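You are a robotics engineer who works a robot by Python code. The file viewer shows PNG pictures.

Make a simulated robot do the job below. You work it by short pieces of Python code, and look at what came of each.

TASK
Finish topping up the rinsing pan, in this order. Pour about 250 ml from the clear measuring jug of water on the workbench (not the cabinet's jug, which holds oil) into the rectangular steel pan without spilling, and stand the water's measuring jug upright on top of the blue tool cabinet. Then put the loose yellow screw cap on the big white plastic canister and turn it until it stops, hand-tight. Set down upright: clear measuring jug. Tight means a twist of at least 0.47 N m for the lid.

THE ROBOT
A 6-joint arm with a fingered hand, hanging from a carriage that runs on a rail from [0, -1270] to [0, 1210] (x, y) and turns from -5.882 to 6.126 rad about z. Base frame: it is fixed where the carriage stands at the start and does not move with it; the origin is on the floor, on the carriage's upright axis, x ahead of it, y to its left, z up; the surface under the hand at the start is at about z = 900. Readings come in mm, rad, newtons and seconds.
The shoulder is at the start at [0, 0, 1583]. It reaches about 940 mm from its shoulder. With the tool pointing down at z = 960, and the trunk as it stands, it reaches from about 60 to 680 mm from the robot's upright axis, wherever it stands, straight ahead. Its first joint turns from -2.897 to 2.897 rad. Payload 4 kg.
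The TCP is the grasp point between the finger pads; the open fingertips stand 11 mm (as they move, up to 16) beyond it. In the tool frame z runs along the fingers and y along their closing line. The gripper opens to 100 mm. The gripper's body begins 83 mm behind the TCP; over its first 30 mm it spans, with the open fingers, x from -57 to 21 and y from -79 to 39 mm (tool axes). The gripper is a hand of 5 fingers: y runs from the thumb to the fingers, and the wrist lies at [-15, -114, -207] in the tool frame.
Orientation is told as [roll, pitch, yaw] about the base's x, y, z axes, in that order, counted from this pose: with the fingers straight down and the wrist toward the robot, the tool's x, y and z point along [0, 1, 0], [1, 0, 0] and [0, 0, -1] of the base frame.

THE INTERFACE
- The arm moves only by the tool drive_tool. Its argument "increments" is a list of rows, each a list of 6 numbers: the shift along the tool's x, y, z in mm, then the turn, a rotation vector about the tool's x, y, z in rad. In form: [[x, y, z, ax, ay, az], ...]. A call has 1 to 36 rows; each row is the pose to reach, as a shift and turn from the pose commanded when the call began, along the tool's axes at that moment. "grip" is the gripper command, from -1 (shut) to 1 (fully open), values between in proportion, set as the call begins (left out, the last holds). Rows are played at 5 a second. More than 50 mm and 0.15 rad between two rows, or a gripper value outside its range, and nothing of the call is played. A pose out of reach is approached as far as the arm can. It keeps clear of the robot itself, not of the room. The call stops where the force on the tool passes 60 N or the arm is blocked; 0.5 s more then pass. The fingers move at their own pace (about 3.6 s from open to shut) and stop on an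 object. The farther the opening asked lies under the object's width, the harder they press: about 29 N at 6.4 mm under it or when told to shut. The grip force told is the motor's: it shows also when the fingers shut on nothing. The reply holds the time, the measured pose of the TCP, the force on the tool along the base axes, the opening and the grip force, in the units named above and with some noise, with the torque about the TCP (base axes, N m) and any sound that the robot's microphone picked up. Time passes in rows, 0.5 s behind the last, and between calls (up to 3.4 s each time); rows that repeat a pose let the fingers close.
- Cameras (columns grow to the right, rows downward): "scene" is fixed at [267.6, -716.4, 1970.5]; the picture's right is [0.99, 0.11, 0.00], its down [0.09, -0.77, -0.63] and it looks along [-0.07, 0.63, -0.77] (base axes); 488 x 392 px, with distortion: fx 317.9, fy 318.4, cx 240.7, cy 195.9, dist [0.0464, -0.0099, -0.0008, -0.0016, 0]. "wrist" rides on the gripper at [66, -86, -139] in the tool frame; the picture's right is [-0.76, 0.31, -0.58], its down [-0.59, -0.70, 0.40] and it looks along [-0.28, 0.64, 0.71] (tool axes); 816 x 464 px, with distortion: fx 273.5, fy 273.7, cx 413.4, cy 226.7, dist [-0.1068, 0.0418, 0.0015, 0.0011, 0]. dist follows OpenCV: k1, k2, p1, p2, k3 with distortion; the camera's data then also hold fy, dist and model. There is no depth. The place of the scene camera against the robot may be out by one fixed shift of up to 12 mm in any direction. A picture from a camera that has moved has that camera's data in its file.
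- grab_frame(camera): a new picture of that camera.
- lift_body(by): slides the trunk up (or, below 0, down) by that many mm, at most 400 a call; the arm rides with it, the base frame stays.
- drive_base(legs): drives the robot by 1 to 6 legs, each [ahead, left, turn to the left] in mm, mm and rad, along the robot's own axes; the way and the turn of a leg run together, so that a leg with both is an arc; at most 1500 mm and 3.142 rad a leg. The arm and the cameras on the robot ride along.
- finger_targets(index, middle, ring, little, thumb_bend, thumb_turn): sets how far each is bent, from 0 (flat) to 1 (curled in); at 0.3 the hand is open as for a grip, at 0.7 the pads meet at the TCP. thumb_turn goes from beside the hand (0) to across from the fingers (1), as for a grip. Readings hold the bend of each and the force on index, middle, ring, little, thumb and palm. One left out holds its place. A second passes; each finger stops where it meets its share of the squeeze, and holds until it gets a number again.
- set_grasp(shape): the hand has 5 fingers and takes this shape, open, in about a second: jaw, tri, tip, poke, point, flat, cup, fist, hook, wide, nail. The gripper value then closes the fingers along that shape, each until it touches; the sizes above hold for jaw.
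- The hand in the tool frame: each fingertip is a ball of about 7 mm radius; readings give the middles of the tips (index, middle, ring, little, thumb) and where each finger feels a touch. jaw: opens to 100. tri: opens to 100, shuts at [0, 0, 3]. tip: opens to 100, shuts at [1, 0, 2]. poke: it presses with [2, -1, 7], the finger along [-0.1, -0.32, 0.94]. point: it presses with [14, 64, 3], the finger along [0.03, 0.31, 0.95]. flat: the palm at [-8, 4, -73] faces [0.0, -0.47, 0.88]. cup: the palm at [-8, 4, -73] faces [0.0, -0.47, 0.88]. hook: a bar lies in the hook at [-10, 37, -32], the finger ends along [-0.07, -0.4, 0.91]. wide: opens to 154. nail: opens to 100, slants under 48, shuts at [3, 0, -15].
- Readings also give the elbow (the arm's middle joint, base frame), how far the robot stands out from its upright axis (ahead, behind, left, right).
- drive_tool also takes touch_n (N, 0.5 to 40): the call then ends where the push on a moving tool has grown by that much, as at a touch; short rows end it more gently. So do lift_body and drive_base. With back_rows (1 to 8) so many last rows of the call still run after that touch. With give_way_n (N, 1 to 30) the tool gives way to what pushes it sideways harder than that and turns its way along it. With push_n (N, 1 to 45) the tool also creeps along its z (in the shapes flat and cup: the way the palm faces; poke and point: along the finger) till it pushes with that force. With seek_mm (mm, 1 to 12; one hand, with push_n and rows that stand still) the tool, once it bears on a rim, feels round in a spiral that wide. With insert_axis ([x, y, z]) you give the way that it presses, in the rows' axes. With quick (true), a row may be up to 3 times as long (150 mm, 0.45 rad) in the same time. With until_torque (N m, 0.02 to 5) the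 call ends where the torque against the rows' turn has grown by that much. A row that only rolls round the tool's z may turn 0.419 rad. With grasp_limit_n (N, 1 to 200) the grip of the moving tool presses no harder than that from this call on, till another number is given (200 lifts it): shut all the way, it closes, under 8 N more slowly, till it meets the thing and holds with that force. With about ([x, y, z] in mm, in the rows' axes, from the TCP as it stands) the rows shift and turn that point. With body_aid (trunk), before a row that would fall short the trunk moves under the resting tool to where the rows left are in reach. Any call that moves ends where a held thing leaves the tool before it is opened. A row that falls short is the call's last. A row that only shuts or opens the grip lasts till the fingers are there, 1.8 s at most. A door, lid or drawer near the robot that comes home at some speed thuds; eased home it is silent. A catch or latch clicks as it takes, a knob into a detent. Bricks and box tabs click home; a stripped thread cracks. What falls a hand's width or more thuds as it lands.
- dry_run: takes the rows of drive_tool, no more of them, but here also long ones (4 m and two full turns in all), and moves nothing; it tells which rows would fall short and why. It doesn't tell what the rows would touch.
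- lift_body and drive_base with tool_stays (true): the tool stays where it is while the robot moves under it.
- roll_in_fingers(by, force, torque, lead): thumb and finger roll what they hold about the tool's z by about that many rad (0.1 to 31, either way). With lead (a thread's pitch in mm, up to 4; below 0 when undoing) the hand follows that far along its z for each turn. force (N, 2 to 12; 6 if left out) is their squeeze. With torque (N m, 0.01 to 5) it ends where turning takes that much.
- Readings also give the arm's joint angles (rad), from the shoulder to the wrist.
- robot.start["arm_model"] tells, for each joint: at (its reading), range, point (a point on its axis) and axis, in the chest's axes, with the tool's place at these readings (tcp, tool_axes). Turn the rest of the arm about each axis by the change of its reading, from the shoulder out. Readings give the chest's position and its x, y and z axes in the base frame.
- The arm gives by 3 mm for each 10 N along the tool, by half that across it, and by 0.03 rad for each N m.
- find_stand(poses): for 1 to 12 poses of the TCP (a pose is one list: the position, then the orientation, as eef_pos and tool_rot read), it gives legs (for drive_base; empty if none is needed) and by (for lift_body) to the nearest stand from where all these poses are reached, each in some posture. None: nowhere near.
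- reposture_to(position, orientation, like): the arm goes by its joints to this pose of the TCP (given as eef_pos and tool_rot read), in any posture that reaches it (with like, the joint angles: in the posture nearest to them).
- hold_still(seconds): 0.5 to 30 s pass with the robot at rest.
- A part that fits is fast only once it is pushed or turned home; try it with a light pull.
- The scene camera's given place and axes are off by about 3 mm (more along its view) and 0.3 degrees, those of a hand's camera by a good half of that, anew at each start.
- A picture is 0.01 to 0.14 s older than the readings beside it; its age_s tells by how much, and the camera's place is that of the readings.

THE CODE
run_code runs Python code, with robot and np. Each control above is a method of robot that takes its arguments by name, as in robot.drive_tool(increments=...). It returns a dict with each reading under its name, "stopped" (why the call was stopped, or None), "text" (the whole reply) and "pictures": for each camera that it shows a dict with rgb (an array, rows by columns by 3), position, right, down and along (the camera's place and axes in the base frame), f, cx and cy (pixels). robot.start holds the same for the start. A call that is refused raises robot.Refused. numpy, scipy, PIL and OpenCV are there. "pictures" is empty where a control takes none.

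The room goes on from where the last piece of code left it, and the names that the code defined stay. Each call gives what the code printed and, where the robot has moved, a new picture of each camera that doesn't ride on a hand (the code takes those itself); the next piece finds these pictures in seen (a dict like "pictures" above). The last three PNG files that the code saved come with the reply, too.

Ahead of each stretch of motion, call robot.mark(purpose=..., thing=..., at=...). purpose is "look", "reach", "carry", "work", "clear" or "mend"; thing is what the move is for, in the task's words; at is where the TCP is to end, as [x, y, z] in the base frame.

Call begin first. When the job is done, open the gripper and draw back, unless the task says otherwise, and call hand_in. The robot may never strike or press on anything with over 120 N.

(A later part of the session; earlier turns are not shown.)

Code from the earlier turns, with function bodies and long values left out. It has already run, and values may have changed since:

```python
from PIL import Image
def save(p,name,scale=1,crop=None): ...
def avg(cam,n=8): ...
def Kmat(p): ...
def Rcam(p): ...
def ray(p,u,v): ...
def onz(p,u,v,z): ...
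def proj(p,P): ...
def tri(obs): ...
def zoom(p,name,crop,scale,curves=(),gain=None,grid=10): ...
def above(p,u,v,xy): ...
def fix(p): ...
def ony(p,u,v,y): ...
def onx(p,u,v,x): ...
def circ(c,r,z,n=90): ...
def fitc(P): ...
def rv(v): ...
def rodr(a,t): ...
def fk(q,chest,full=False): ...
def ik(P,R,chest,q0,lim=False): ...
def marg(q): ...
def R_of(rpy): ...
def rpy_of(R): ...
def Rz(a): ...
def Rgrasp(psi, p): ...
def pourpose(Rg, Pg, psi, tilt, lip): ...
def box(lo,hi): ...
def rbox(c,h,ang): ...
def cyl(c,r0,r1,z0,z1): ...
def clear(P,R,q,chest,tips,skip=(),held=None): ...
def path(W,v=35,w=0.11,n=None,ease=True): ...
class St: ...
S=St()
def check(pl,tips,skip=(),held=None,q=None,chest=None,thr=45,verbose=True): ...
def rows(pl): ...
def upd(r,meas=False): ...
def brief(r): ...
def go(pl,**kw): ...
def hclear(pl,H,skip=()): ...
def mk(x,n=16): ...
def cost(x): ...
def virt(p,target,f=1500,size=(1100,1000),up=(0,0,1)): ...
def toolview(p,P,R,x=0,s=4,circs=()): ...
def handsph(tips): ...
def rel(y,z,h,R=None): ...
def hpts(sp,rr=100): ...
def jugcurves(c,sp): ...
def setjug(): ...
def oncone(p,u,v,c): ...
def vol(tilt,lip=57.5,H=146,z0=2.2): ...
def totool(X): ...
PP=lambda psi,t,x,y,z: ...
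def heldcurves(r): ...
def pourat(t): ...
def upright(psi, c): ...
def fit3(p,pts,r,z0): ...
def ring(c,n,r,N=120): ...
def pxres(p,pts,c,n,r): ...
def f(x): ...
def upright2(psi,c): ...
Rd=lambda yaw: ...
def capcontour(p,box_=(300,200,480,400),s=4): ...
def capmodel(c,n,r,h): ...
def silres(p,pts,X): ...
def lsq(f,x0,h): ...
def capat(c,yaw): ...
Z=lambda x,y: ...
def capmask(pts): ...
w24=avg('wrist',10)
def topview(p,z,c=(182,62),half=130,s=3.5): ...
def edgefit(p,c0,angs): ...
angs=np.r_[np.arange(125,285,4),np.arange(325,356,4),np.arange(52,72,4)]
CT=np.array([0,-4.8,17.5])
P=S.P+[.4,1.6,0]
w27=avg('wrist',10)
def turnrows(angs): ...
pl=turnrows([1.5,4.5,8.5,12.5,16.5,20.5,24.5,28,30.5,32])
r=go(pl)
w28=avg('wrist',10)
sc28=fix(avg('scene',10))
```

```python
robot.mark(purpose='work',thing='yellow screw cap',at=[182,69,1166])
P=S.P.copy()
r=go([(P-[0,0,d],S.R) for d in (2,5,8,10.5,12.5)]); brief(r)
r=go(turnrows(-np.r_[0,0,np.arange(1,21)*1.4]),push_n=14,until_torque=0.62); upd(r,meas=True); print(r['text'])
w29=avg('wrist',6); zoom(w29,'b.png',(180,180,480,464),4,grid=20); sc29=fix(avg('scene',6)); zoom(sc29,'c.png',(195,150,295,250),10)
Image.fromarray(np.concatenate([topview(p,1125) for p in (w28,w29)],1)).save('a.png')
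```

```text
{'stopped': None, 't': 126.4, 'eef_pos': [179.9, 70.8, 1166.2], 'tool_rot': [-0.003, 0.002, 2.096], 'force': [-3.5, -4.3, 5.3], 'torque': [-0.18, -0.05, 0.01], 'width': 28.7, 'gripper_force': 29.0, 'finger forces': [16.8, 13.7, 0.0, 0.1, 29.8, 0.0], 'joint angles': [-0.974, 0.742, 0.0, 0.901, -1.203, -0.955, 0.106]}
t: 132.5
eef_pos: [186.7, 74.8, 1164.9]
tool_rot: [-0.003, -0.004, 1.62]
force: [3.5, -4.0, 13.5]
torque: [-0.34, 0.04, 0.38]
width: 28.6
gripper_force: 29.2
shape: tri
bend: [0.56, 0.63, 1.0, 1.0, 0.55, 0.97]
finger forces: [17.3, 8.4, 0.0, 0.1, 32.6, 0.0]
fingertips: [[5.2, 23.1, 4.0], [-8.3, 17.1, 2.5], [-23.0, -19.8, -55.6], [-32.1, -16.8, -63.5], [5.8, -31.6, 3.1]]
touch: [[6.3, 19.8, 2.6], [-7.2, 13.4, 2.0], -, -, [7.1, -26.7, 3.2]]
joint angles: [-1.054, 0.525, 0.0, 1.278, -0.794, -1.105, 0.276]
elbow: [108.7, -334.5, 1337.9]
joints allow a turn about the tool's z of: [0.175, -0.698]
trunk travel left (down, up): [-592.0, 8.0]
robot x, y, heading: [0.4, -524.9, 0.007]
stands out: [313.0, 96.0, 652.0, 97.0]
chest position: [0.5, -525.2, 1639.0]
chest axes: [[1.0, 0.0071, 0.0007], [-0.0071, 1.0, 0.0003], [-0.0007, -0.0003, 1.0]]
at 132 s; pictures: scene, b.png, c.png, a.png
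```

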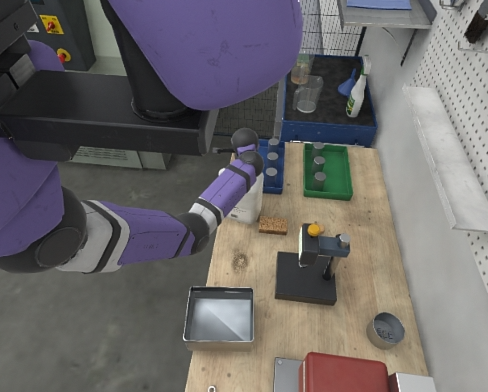

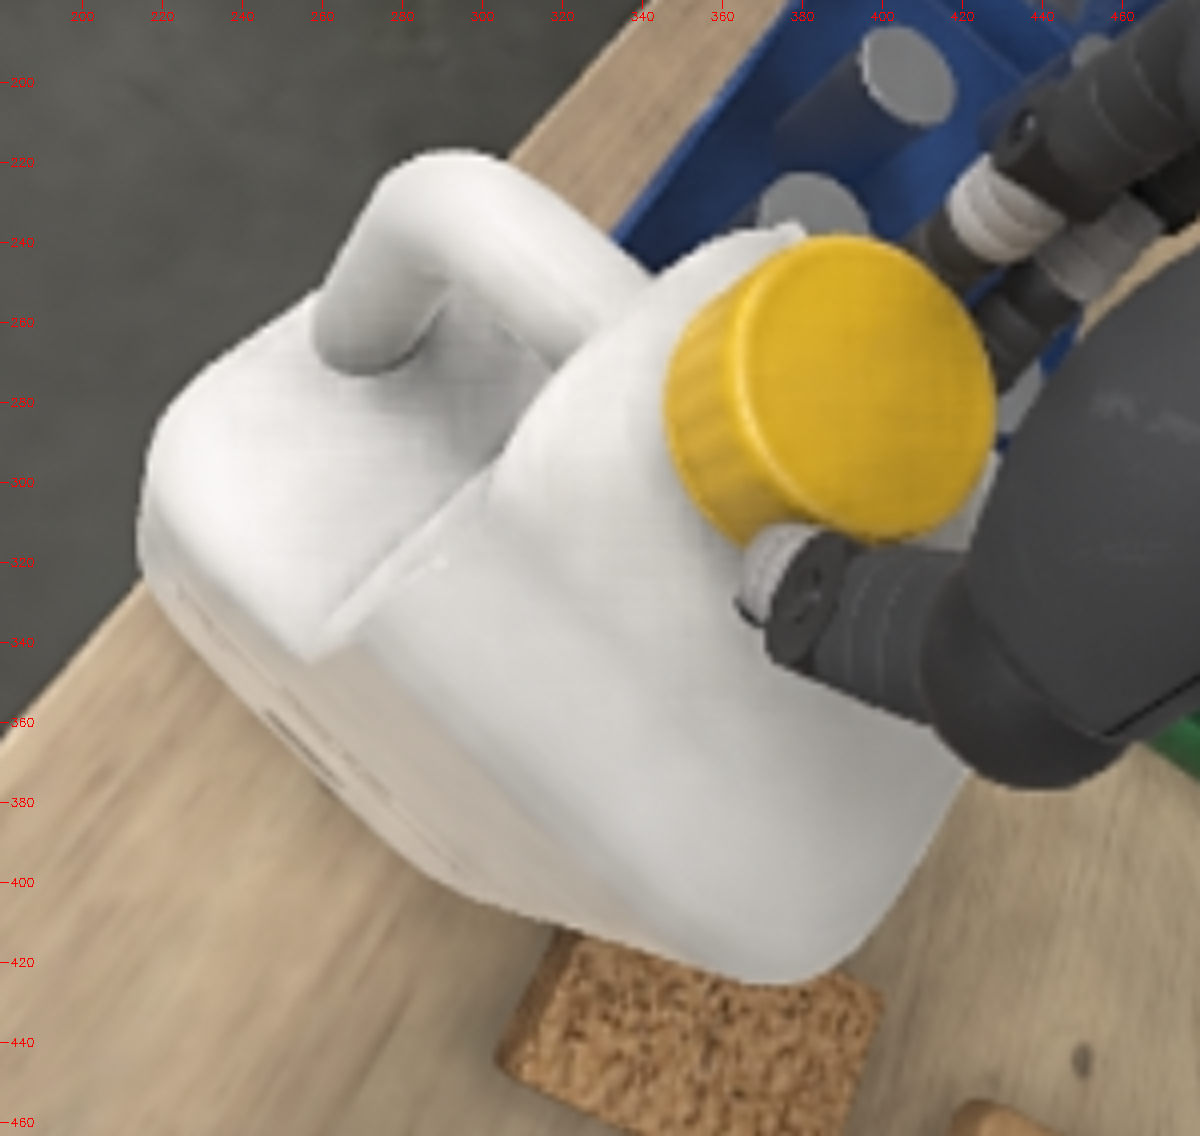

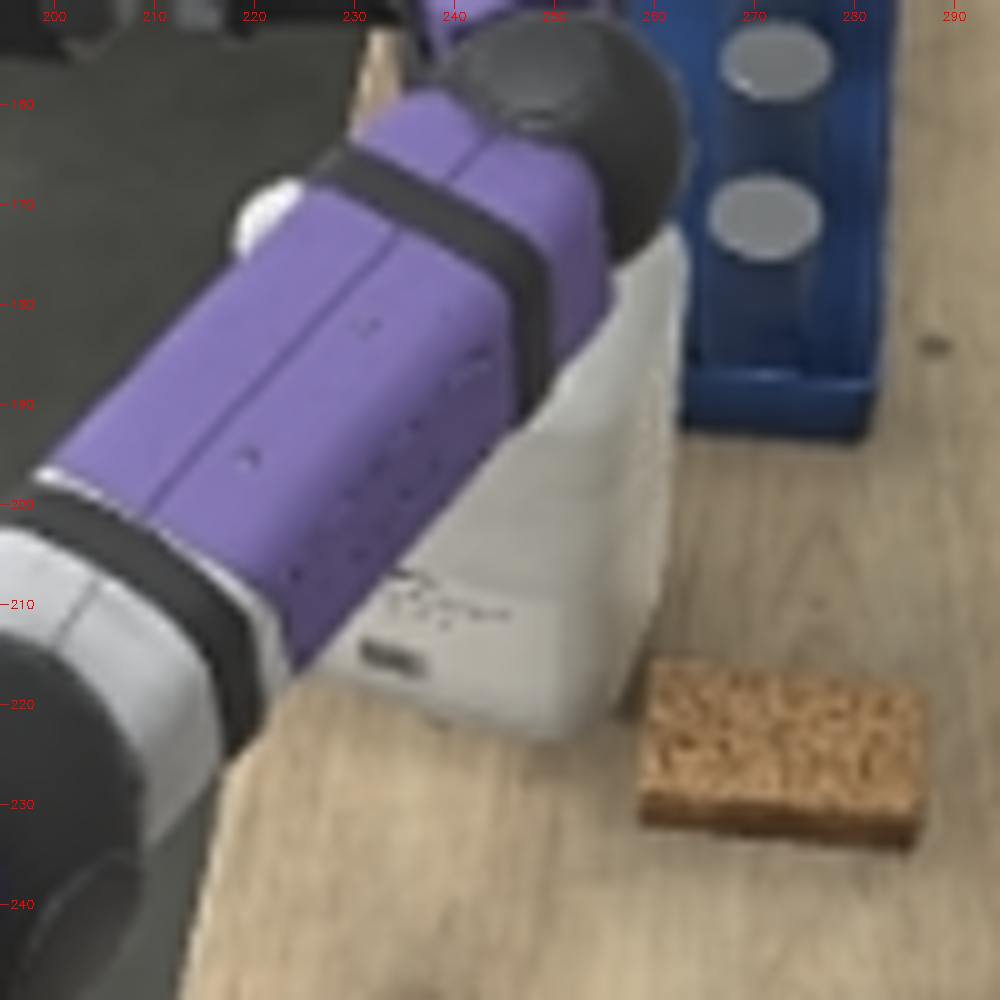

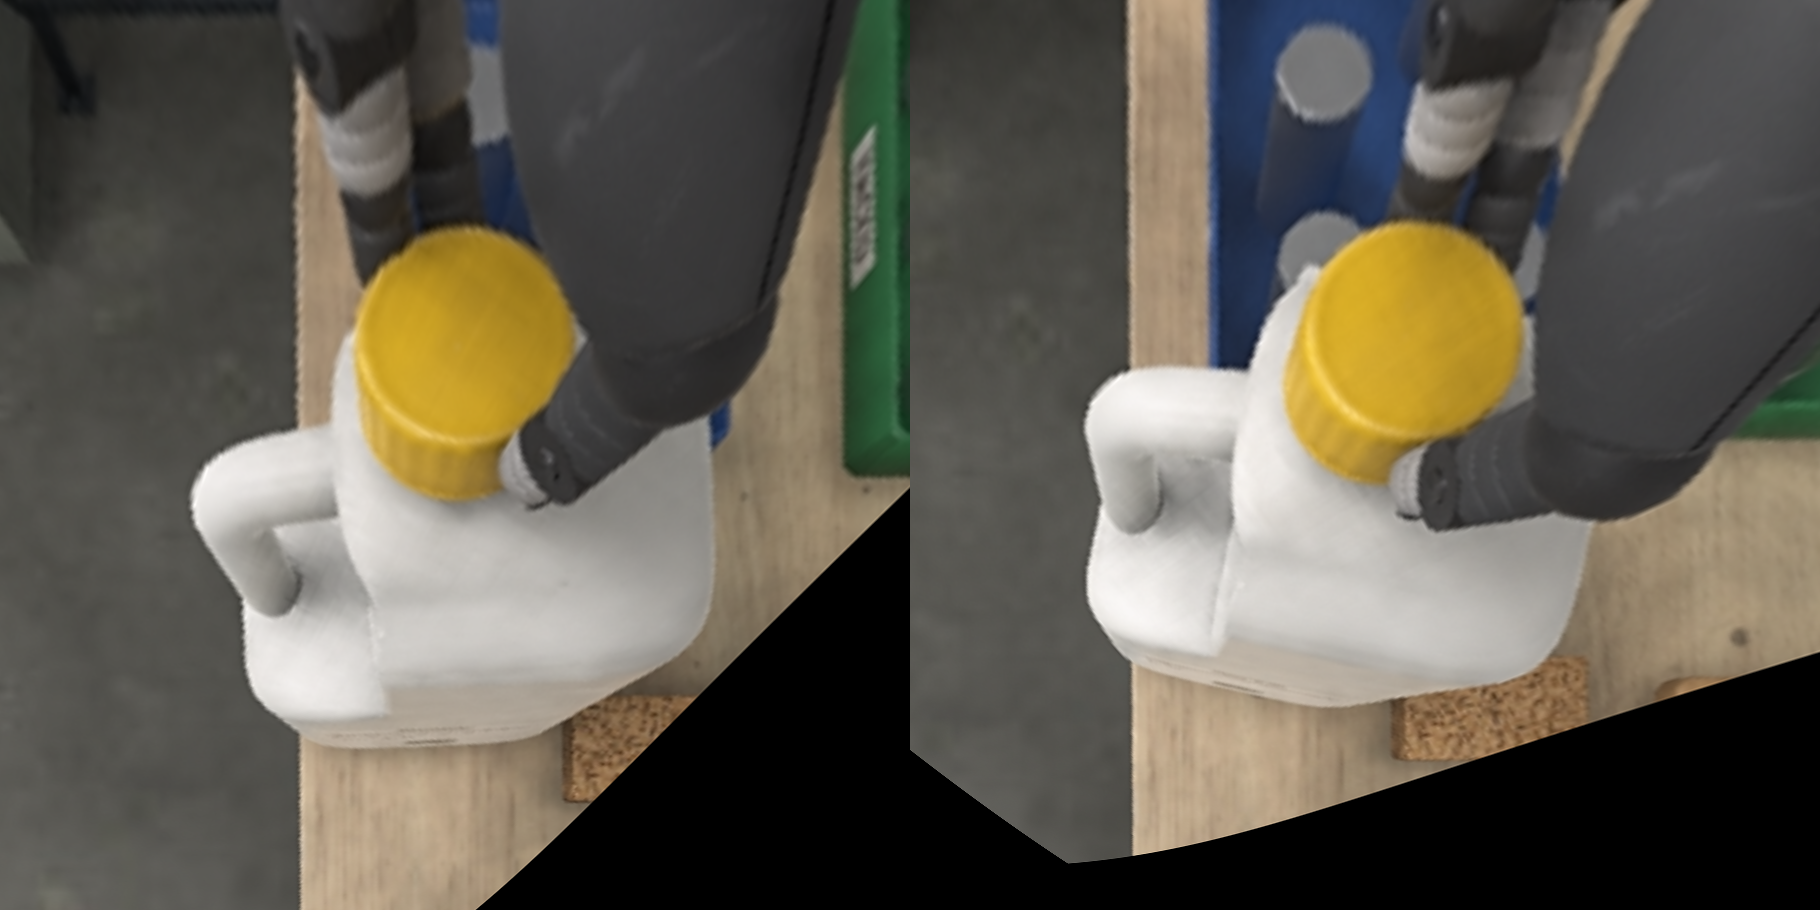

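```python
P=S.P.copy(); d=np.array([2,-5.,0])
r=go([(P+d*k,S.R) for k in (.25,.5,.75,1,1,1,1)],push_n=30); upd(r,meas=True); print(r['text'])
w30=avg('wrist',6); zoom(w30,'b.png',(180,180,480,464),4,grid=20); sc30=fix(avg('scene',6))
```

```text
t: 134.0
eef_pos: [188.0, 73.5, 1164.6]
tool_rot: [-0.002, -0.015, 1.613]
force: [-2.5, -3.0, 29.1]
mean force: [-1.39, -2.41, 28.58]
torque: [-0.41, 0.09, 0.06]
width: 29.7
gripper_force: 29.0
shape: tri
bend: [0.56, 0.63, 1.0, 1.0, 0.55, 0.98]
finger forces: [18.6, 12.1, 0.0, 0.0, 33.2, 0.0]
fingertips: [[7.6, 24.1, 4.0], [-8.3, 17.1, 2.5], [-23.0, -19.8, -55.6], [-32.1, -16.8, -63.5], [5.1, -29.8, 2.7]]
touch: [[7.0, 20.2, 4.5], [-5.6, 13.3, 2.2], -, -, [5.4, -25.8, 3.1]]
joint angles: [-1.052, 0.511, 0.0, 1.292, -0.777, -1.098, 0.265]
elbow: [103.4, -336.1, 1335.2]
joints allow a turn about the tool's z of: [0.349, -0.698]
trunk travel left (down, up): [-592.0, 8.0]
robot x, y, heading: [0.4, -524.9, 0.007]
stands out: [313.0, 96.0, 651.0, 96.0]
chest position: [1.0, -524.3, 1639.0]
chest axes: [[1.0, 0.0073, 0.0004], [-0.0073, 1.0, 0.0016], [-0.0004, -0.0016, 1.0]]
at 134 s; pictures: scene, b.png
```

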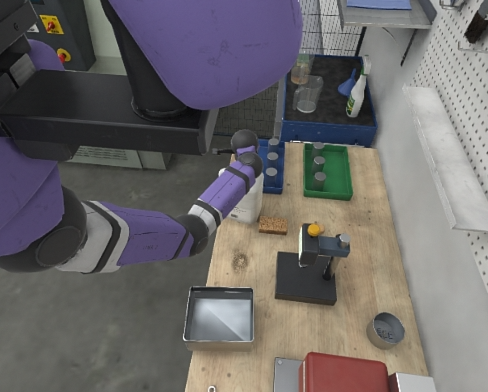

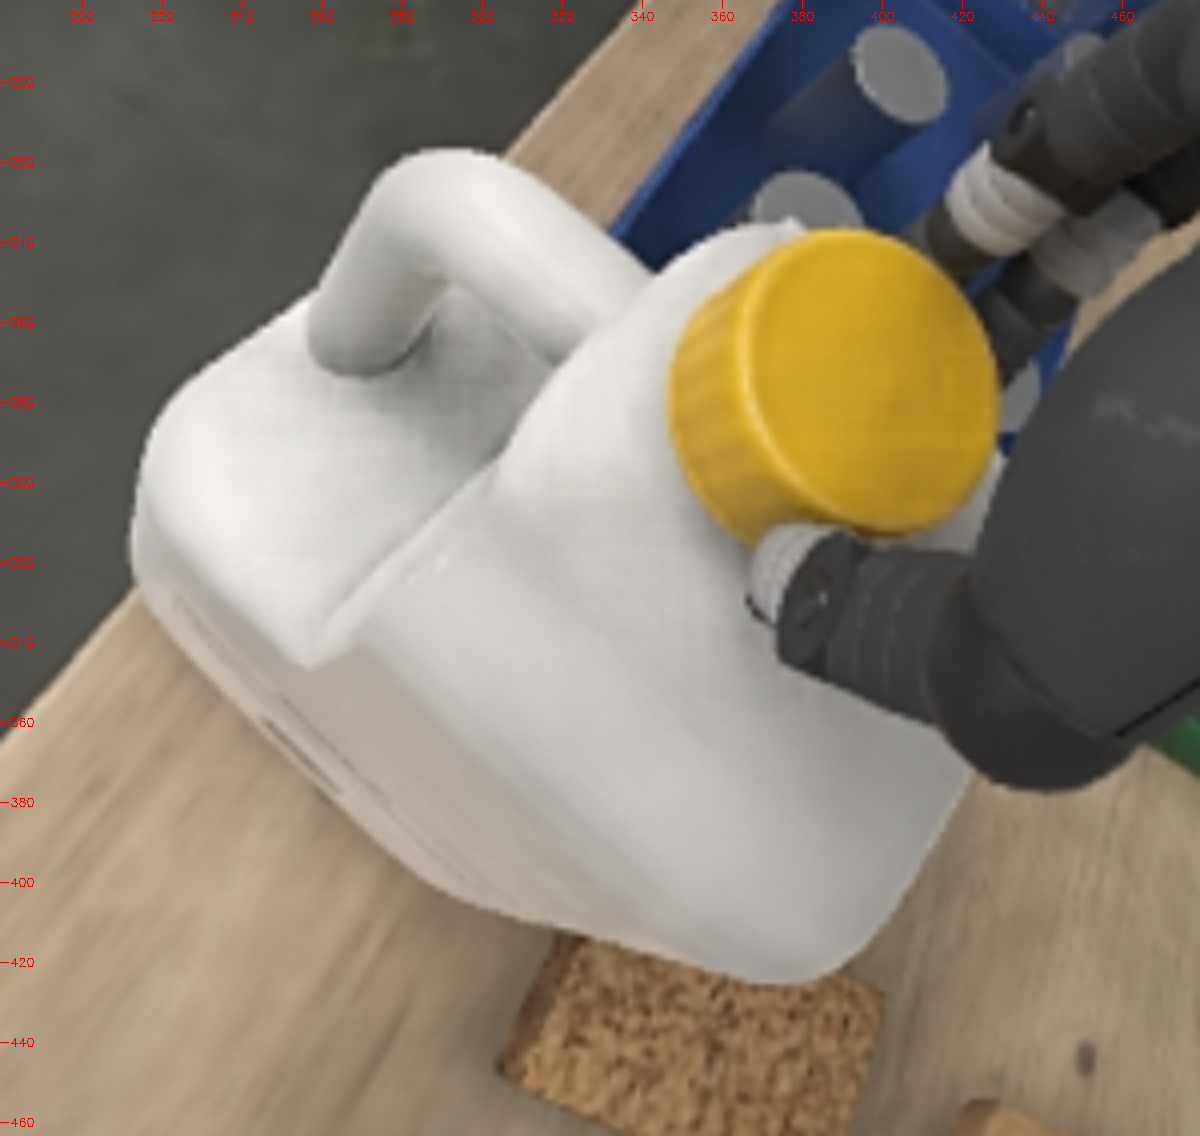

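```python
CT=np.array([5,1.,17.5])
pl=turnrows(-np.arange(1,17)*1.2); pl=[(p+np.array([0,-1.5,0])*min(1,(i+1)/5),R_) for i,(p,R_) in enumerate(pl)]
r=go(pl,push_n=32,until_torque=0.58); upd(r,meas=True); print(r['text'])
w31=avg('wrist',6); zoom(w31,'b.png',(180,180,480,464),4,grid=20); sc31=fix(avg('scene',6)); zoom(sc31,'c.png',(195,150,295,250),10)
Image.fromarray(np.concatenate([topview(p,1125) for p in (w30,w31)],1)).save('a.png')
```

```text
t: 137.6
eef_pos: [184.5, 71.8, 1162.6]
tool_rot: [-0.003, -0.025, 1.283]
force: [-4.4, -0.9, 30.6]
torque: [-0.14, 0.08, 0.18]
width: 28.9
gripper_force: 29.1
shape: tri
bend: [0.57, 0.61, 1.0, 1.0, 0.58, 1.0]
finger forces: [18.2, 12.3, 0.1, 0.0, 31.2, 0.0]
fingertips: [[8.3, 22.7, 4.7], [-8.9, 19.3, 3.1], [-23.0, -19.8, -55.6], [-32.1, -16.8, -63.5], [-6.4, -27.7, 1.4]]
touch: [[9.3, 18.3, 3.7], [-6.6, 15.4, 3.3], -, -, [-3.6, -24.7, 2.2]]
joint angles: [-1.216, 0.4, 0.0, 1.447, -0.089, -1.178, 0.035]
elbow: [59.2, -357.3, 1310.2]
joints allow a turn about the tool's z of: [0.0, -1.047]
trunk travel left (down, up): [-592.0, 8.0]
robot x, y, heading: [0.4, -524.9, 0.007]
stands out: [313.0, 94.0, 647.0, 94.0]
chest position: [0.7, -524.1, 1638.9]
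chest axes: [[1.0, 0.0073, -0.0001], [-0.0073, 1.0, 0.0019], [0.0001, -0.0019, 1.0]]
at 138 s; pictures: scene, b.png, c.png, a.png
```

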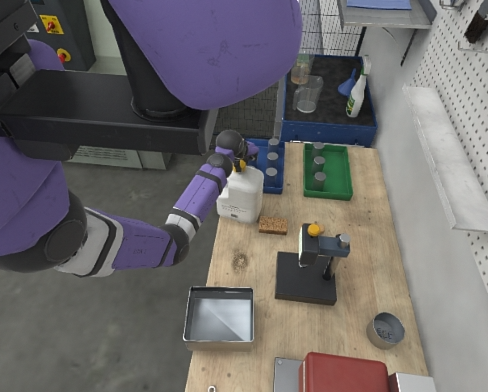

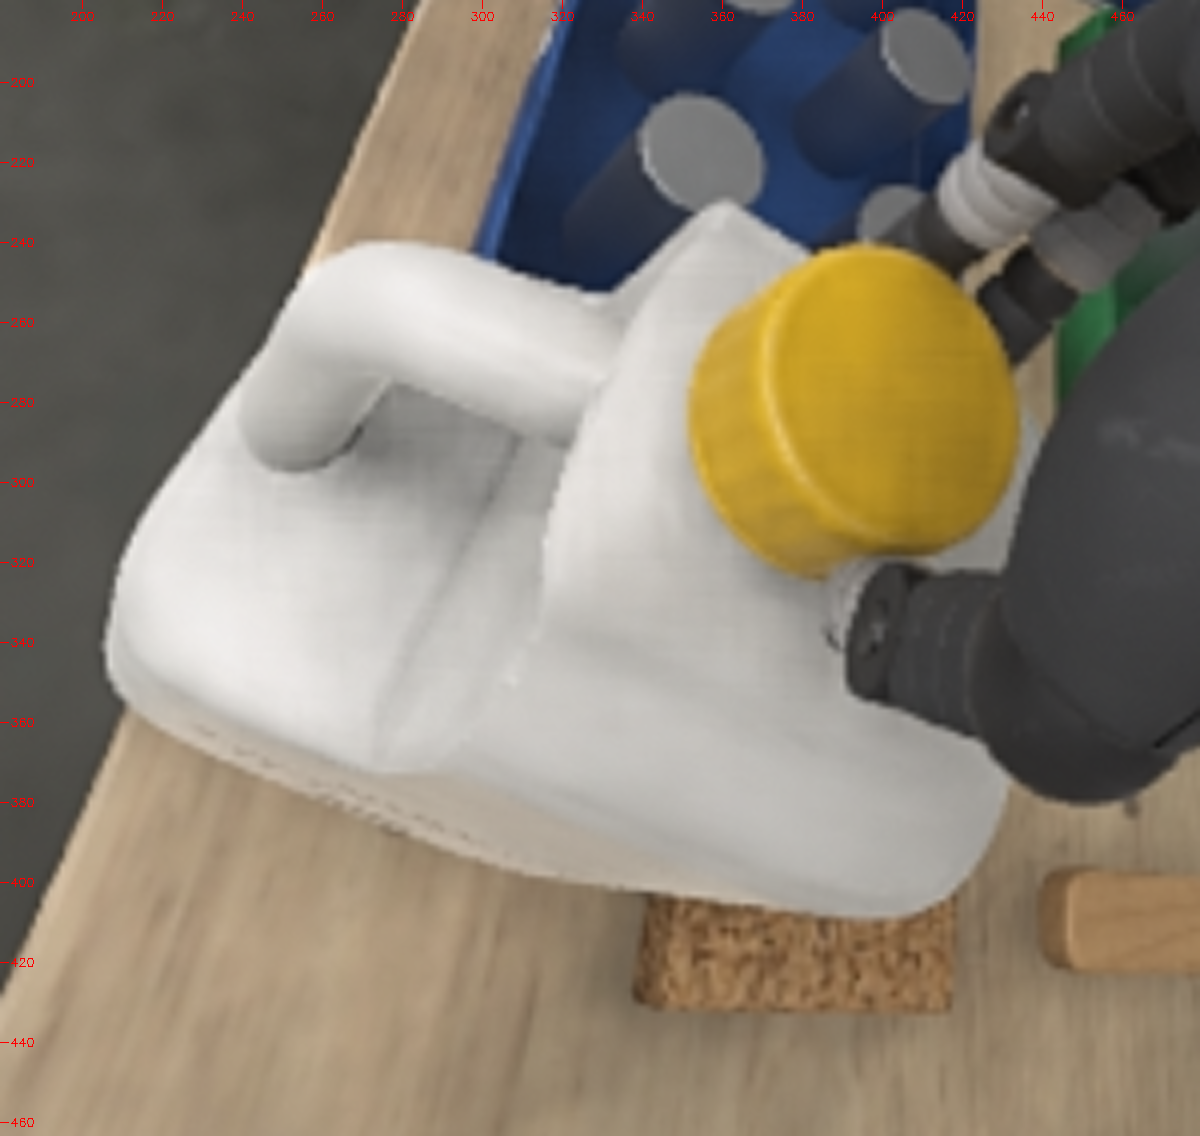

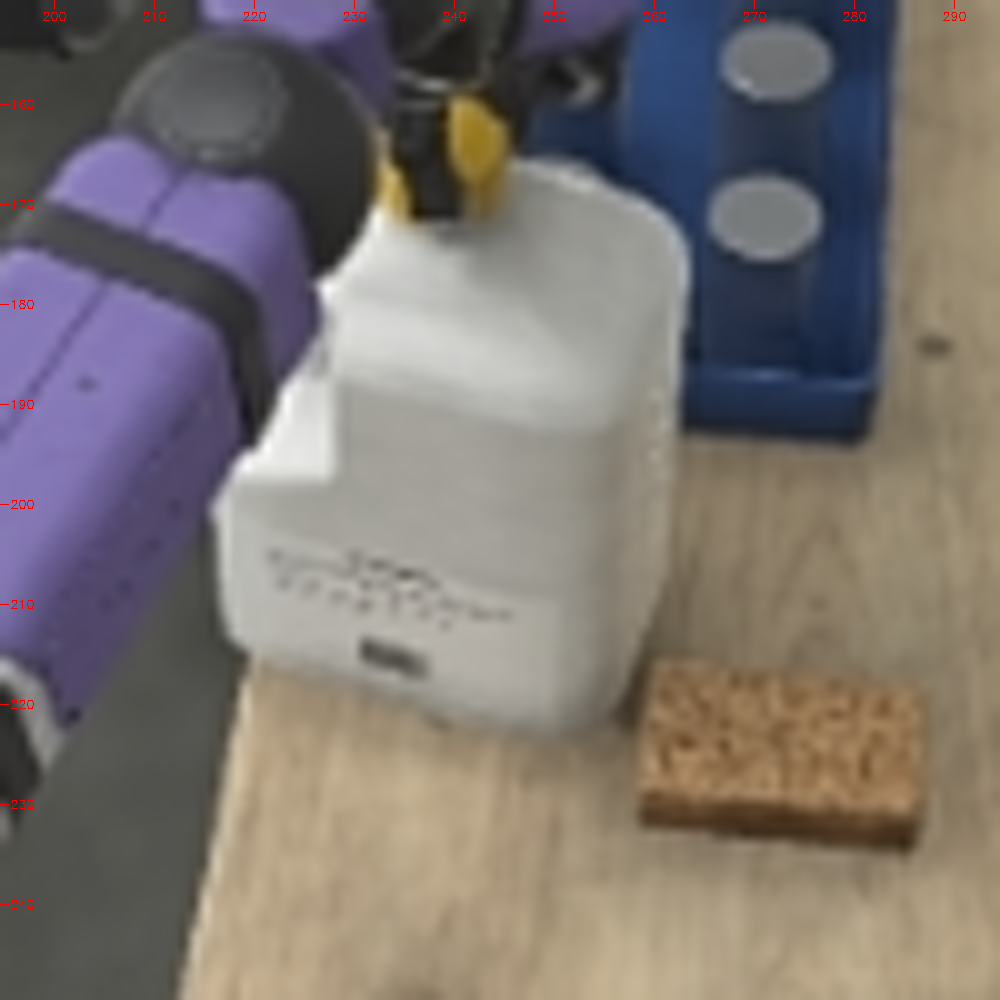

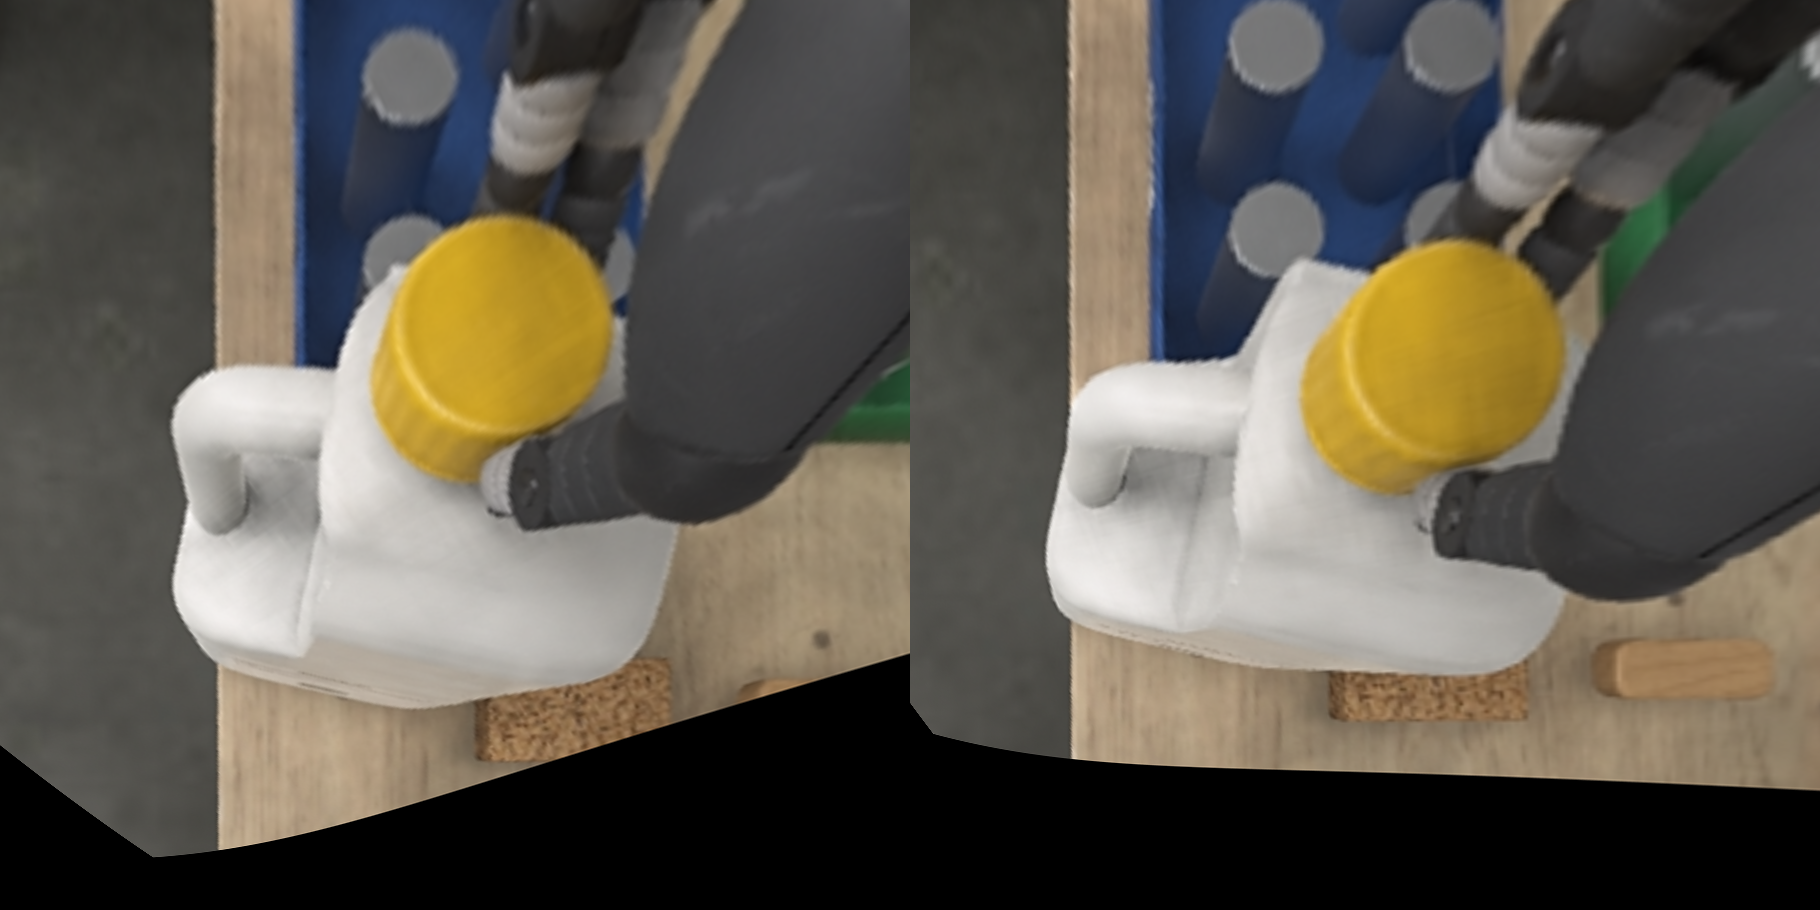

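```python
CT=np.array([3,-3.,17.5])
def st(r): print(r['stopped'],r['eef_pos'],round(np.degrees(r['tool_rot'][2]),1),'F',r['force'],'T',r['torque'],r['finger forces'],[r['fingertips'][i] for i in (0,1,4)],r.get('sound'))
r=go(turnrows(-np.arange(1,9)*1.25),until_torque=0.45); upd(r,meas=True); st(r)
w32=avg('wrist',6); zoom(w32,'b.png',(180,180,480,464),4,grid=20); sc32=fix(avg('scene',6)); zoom(sc32,'c.png',(195,150,295,250),10)
```

```text
None [184.5, 72.3, 1160.0] 63.5 F [-4.1, 0.6, 28.0] T [-0.18, -0.01, 0.15] [17.3, 10.2, 0.0, 0.1, 26.8, 0.0] [[10.9, 21.4, 3.4], [-7.9, 19.3, 3.3], [-11.3, -27.7, 0.9]] None
at 140 s; pictures: scene, b.png, c.png
```

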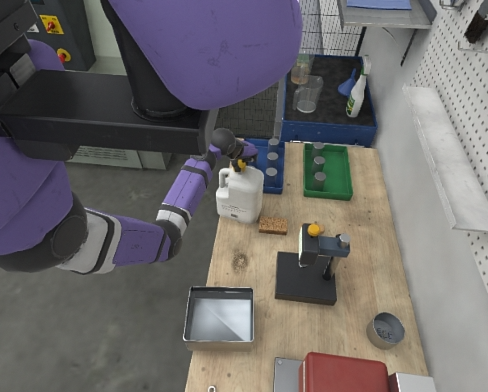

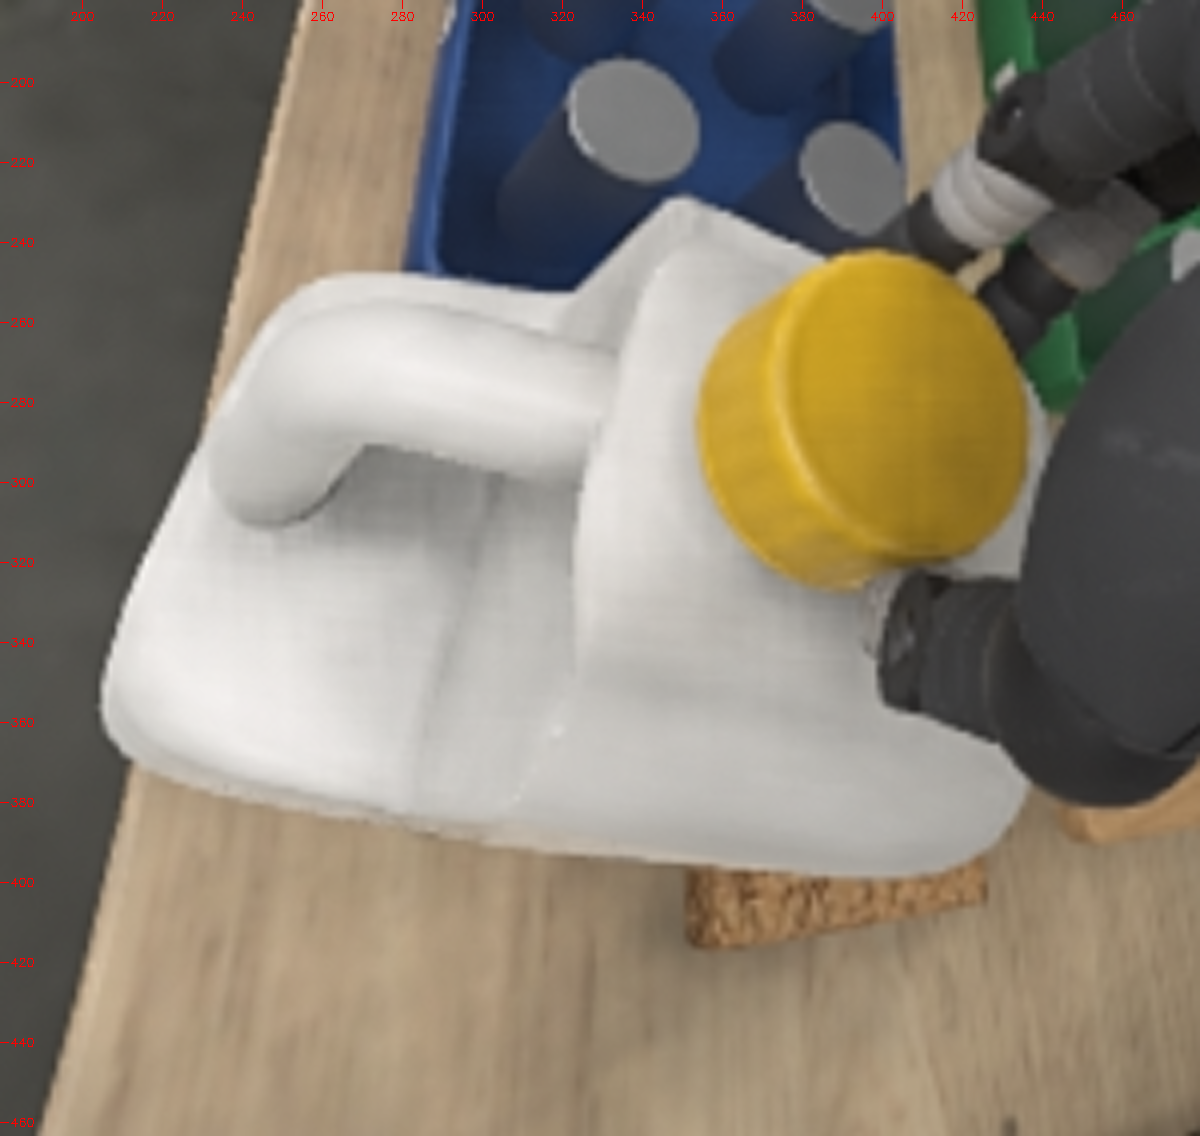

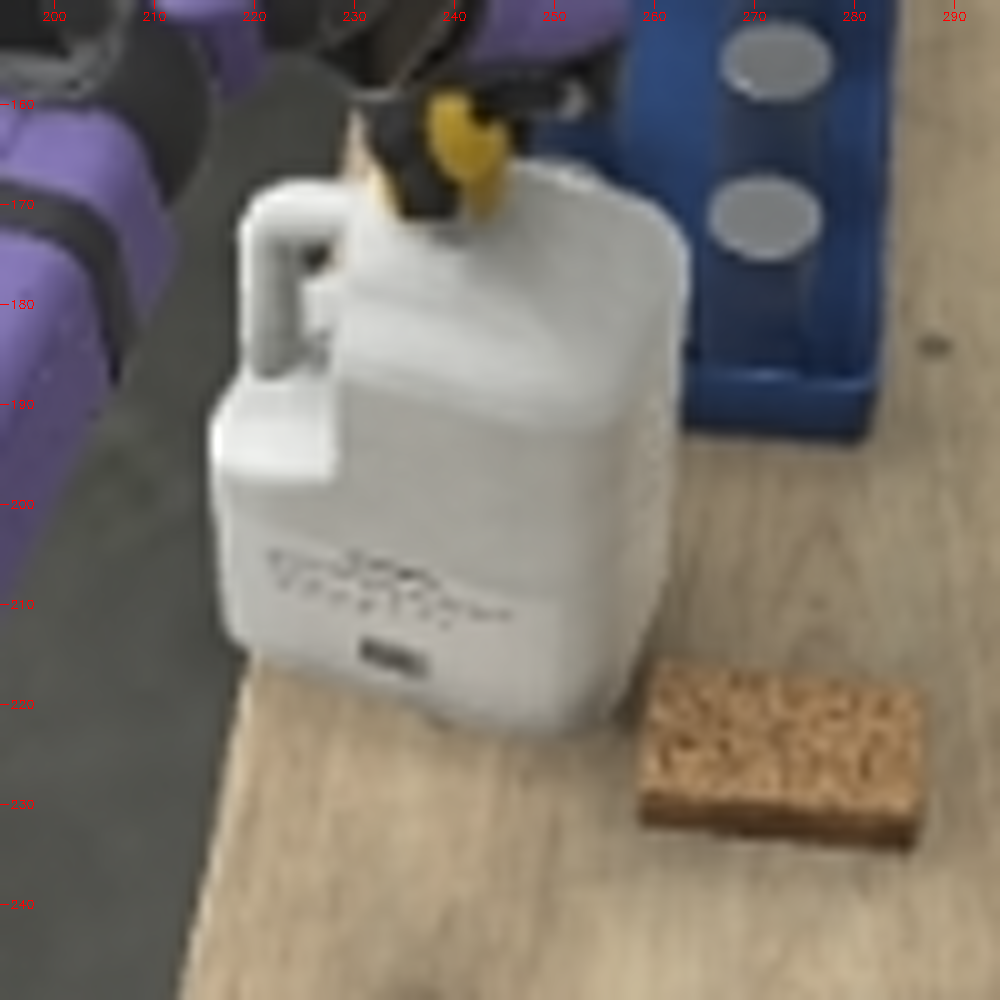

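```python
robot.mark(purpose='mend',thing='yellow screw cap, grip too soft for the final twist',at=[182,68,1164])
CT=np.array([2,-4.,17.5])
pl=turnrows(np.linspace(0,12,6)[1:]); pl=[(p+np.array([-2,5,13.])*(i+1)/5,R_) for i,(p,R_) in enumerate(pl)]
r=go(pl); upd(r,meas=True); st(r)
r=go([(S.P,S.R)]*6,grip=0.45); upd(r,meas=True); st(r)
w33=avg('wrist',12); zoom(w33,'b.png',(180,180,480,464),4,grid=20); sc33=fix(avg('scene',6)); zoom(sc33,'c.png',(195,150,295,250),10)
pts=capcontour(w33); c0=(pts.max(0)+pts.min(0))/2; pts=edgefit(w33,c0,angs)
s2=lsq(lambda x:silres(w33,pts,capmodel(x[:3],[0,0,1],23.2,23.6)),[181,66,1150],[.2,.2,.2]); print(s2.x,np.std(s2.fun))
s3=lsq(lambda x:silres(w33,pts,capmodel([x[0],x[1],1149.5],[0,0,1],23.2,23.6)),[181,66],[.2,.2]); print(s3.x,np.std(s3.fun))
TRI=np.array(r['fingertips']); GT=np.array([0,-4,3.5])
def lean(yaw,c,p=132): R=Rgrasp(yaw,p); return np.array(c,float)-R@GT,R
q=S.q
for yaw in (60,50,40,30,20,10,0,-10): q=check([lean(yaw,[181,68,1162])],TRI,q=q,thr=30)
```

```text
None [186.1, 71.5, 1163.0] 74.6 F [4.0, 0.3, 9.2] T [-0.15, 0.02, -0.14] [17.4, 9.2, 0.1, 0.1, 24.1, 0.1] [[9.1, 23.6, 3.5], [-9.6, 18.2, 2.4], [-5.6, -28.1, 1.9]] None
None [185.7, 72.1, 1163.2] 74.1 F [-0.2, 0.1, 0.3] T [0.02, -0.02, 0.02] [0.0, 0.0, 0.0, 0.1, 0.0, 0.1] [[9.3, 44.1, 2.9], [-8.2, 42.5, 4.6], [-0.6, -44.7, 3.5]] None
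[ 175.73   68.21 1150.59] 0.3080892897081084
[176.16  68.72] 0.3643156589918968
rows 1 joint margin 0.53 max dq 1.04 q end [-0.89  0.44  1.22 -0.93 -0.69  1.07] {'can': (19, 'h26', 0), 'cantop': (9, 'h43', 0)}
rows 1 joint margin 0.75 max dq 0.21 q end [-0.96  0.33  1.39 -0.72 -0.75  1.1 ] {'can': (19, 'h26', 0), 'cantop': (9, 'h43', 0)}
rows 1 joint margin 1.03 max dq 0.28 q end [-1.05  0.24  1.5  -0.44 -0.8   1.07] {'can': (19, 'h26', 0), 'cantop': (10, 'h43', 0)}
rows 1 joint margin 1.00 max dq 0.35 q end [-1.18  0.19  1.57 -0.09 -0.83  1.  ] {'can': (19, 'h26', 0), 'cantop': (10, 'h43', 0)}
rows 1 joint margin 0.99 max dq 0.38 q end [-1.32  0.19  1.58  0.29 -0.82  0.91] {'can': (19, 'h26', 0), 'cantop': (11, 'h43', 0)}
rows 1 joint margin 0.83 max dq 0.35 q end [-1.45  0.22  1.54  0.64 -0.79  0.84] {'can': (19, 'h26', 0), 'cantop': (12, 'h43', 0)}
rows 1 joint margin 0.53 max dq 0.29 q end [-1.55  0.29  1.45  0.93 -0.74  0.81] {'can': (19, 'h26', 0), 'cantop': (12, 'h43', 0)}
rows 1 joint margin 0.30 max dq 0.23 q end [-1.63  0.39  1.31  1.16 -0.69  0.84] {'can': (19, 'h26', 0), 'cantop': (13, 'h43', 0)}
at 145 s; pictures: scene, b.png, c.png
```

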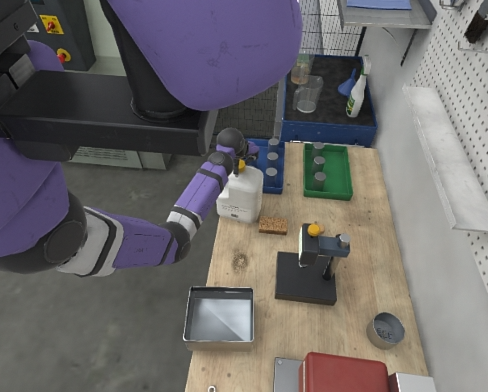

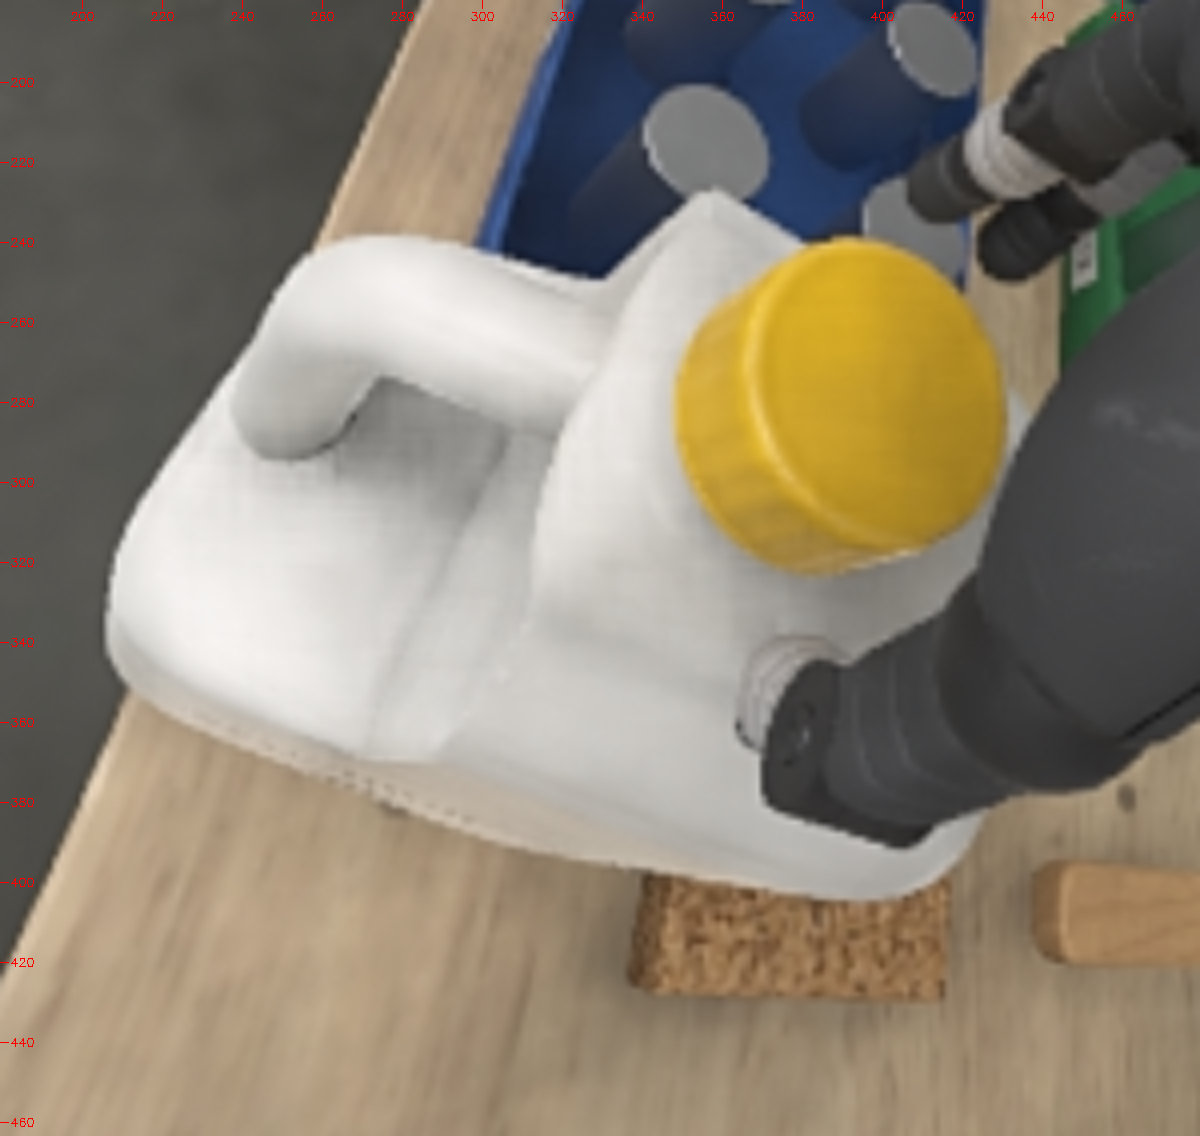

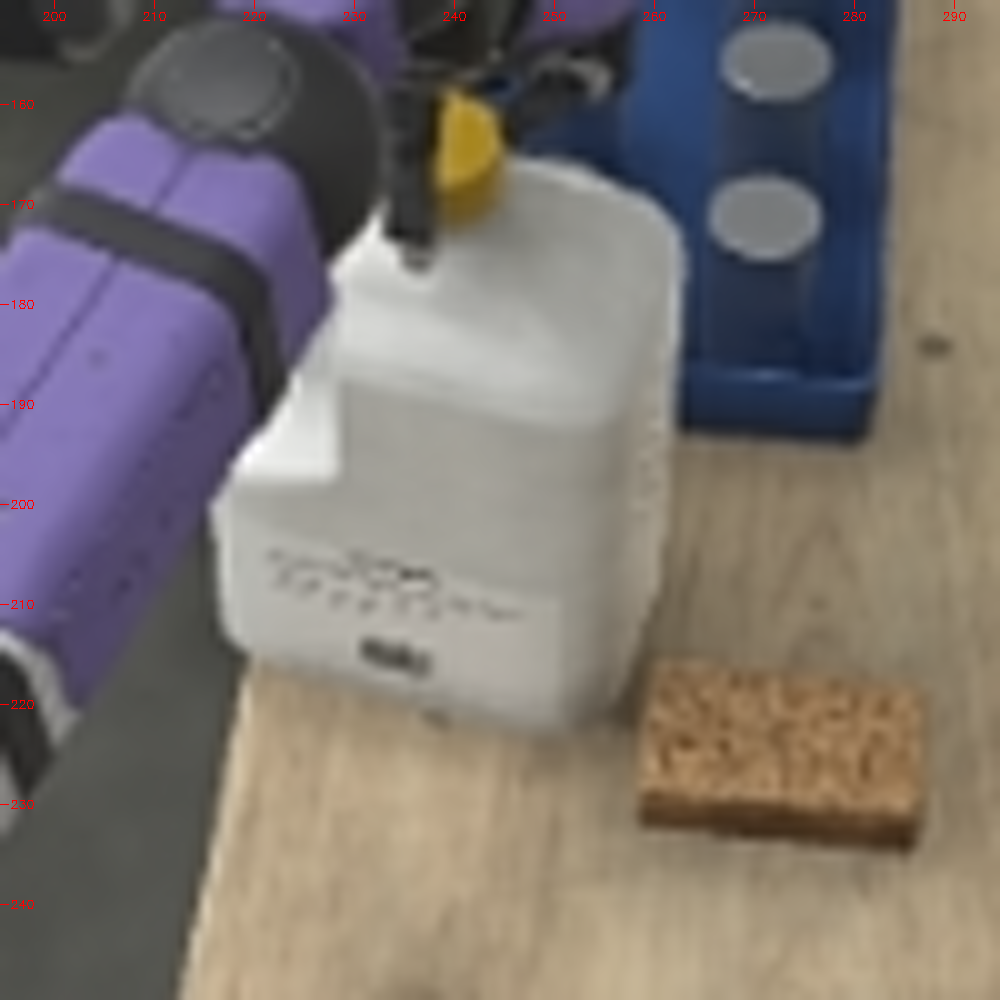

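```python
CG=np.array([177.3,69.8,1163.])
pl=path([(S.P,S.R),lean(64,CG+[2,0,4],110),lean(55,CG)],v=20,w=.1)
check(pl,TRI,thr=30)
r=go(pl,grip=0.25); print(r['text'])
w34=avg('wrist',12); zoom(w34,'b.png',(230,150,530,434),4,grid=20); sc34=fix(avg('scene',6)); zoom(sc34,'c.png',(195,130,295,230),10)
pts=capcontour(w34); c0=(pts.max(0)+pts.min(0))/2; pts=edgefit(w34,c0,np.arange(60,290,4))
s2=lsq(lambda x:silres(w34,pts,capmodel(x[:3],[0,0,1],23.2,23.6)),[178,69,1150],[.2,.2,.2]); print(s2.x,np.std(s2.fun))
print(np.array(r['fingertips'])@R_of(r['tool_rot']).T+r['eef_pos'])
```

```text
rows 11 joint margin 0.64 max dq 0.20 q end [-0.93  0.38  1.32 -0.83 -0.72  1.1 ] {'can': (20, 'h26', 10), 'cantop': (7, 'h43', 1)}
t: 147.3
eef_pos: [178.3, 67.6, 1156.4]
tool_rot: [0.734, 0.008, 0.973]
force: [0.3, 0.0, 0.5]
torque: [0.02, -0.02, -0.01]
width: 62.7
gripper_force: 0.1
shape: tri
bend: [0.45, 0.45, 0.93, 0.96, 0.45, 1.0]
finger forces: [0.0, 0.1, 0.0, 0.0, 0.1, 0.1]
fingertips: [[7.4, 38.3, 3.8], [-9.4, 38.2, 3.7], [-22.2, -15.7, -41.0], [-33.2, -16.2, -48.1], [-0.2, -38.7, 2.9]]
joint angles: [-0.92, 0.37, 0.0, 1.302, -0.833, -0.71, 1.082]
elbow: [101.5, -389.3, 1309.6]
joints allow a turn about the tool's z of: [1.92, -0.698]
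trunk travel left (down, up): [-592.0, 8.0]
robot x, y, heading: [0.4, -524.9, 0.007]
stands out: [313.0, 99.0, 638.0, 99.0]
chest position: [-0.4, -524.8, 1639.5]
chest axes: [[1.0, 0.0072, -0.0001], [-0.0072, 1.0, -0.0001], [0.0001, 0.0001, 1.0]]
[ 176.28   67.28 1150.3 ] 0.36621619338510614
[[ 193.22  103.8  1158.23]
 [ 203.48   96.58 1147.05]
 [ 205.86   29.99 1172.1 ]
 [ 216.25   22.29 1170.  ]
 [ 155.03   36.61 1154.42]]
at 147 s; pictures: scene, b.png, c.png
```

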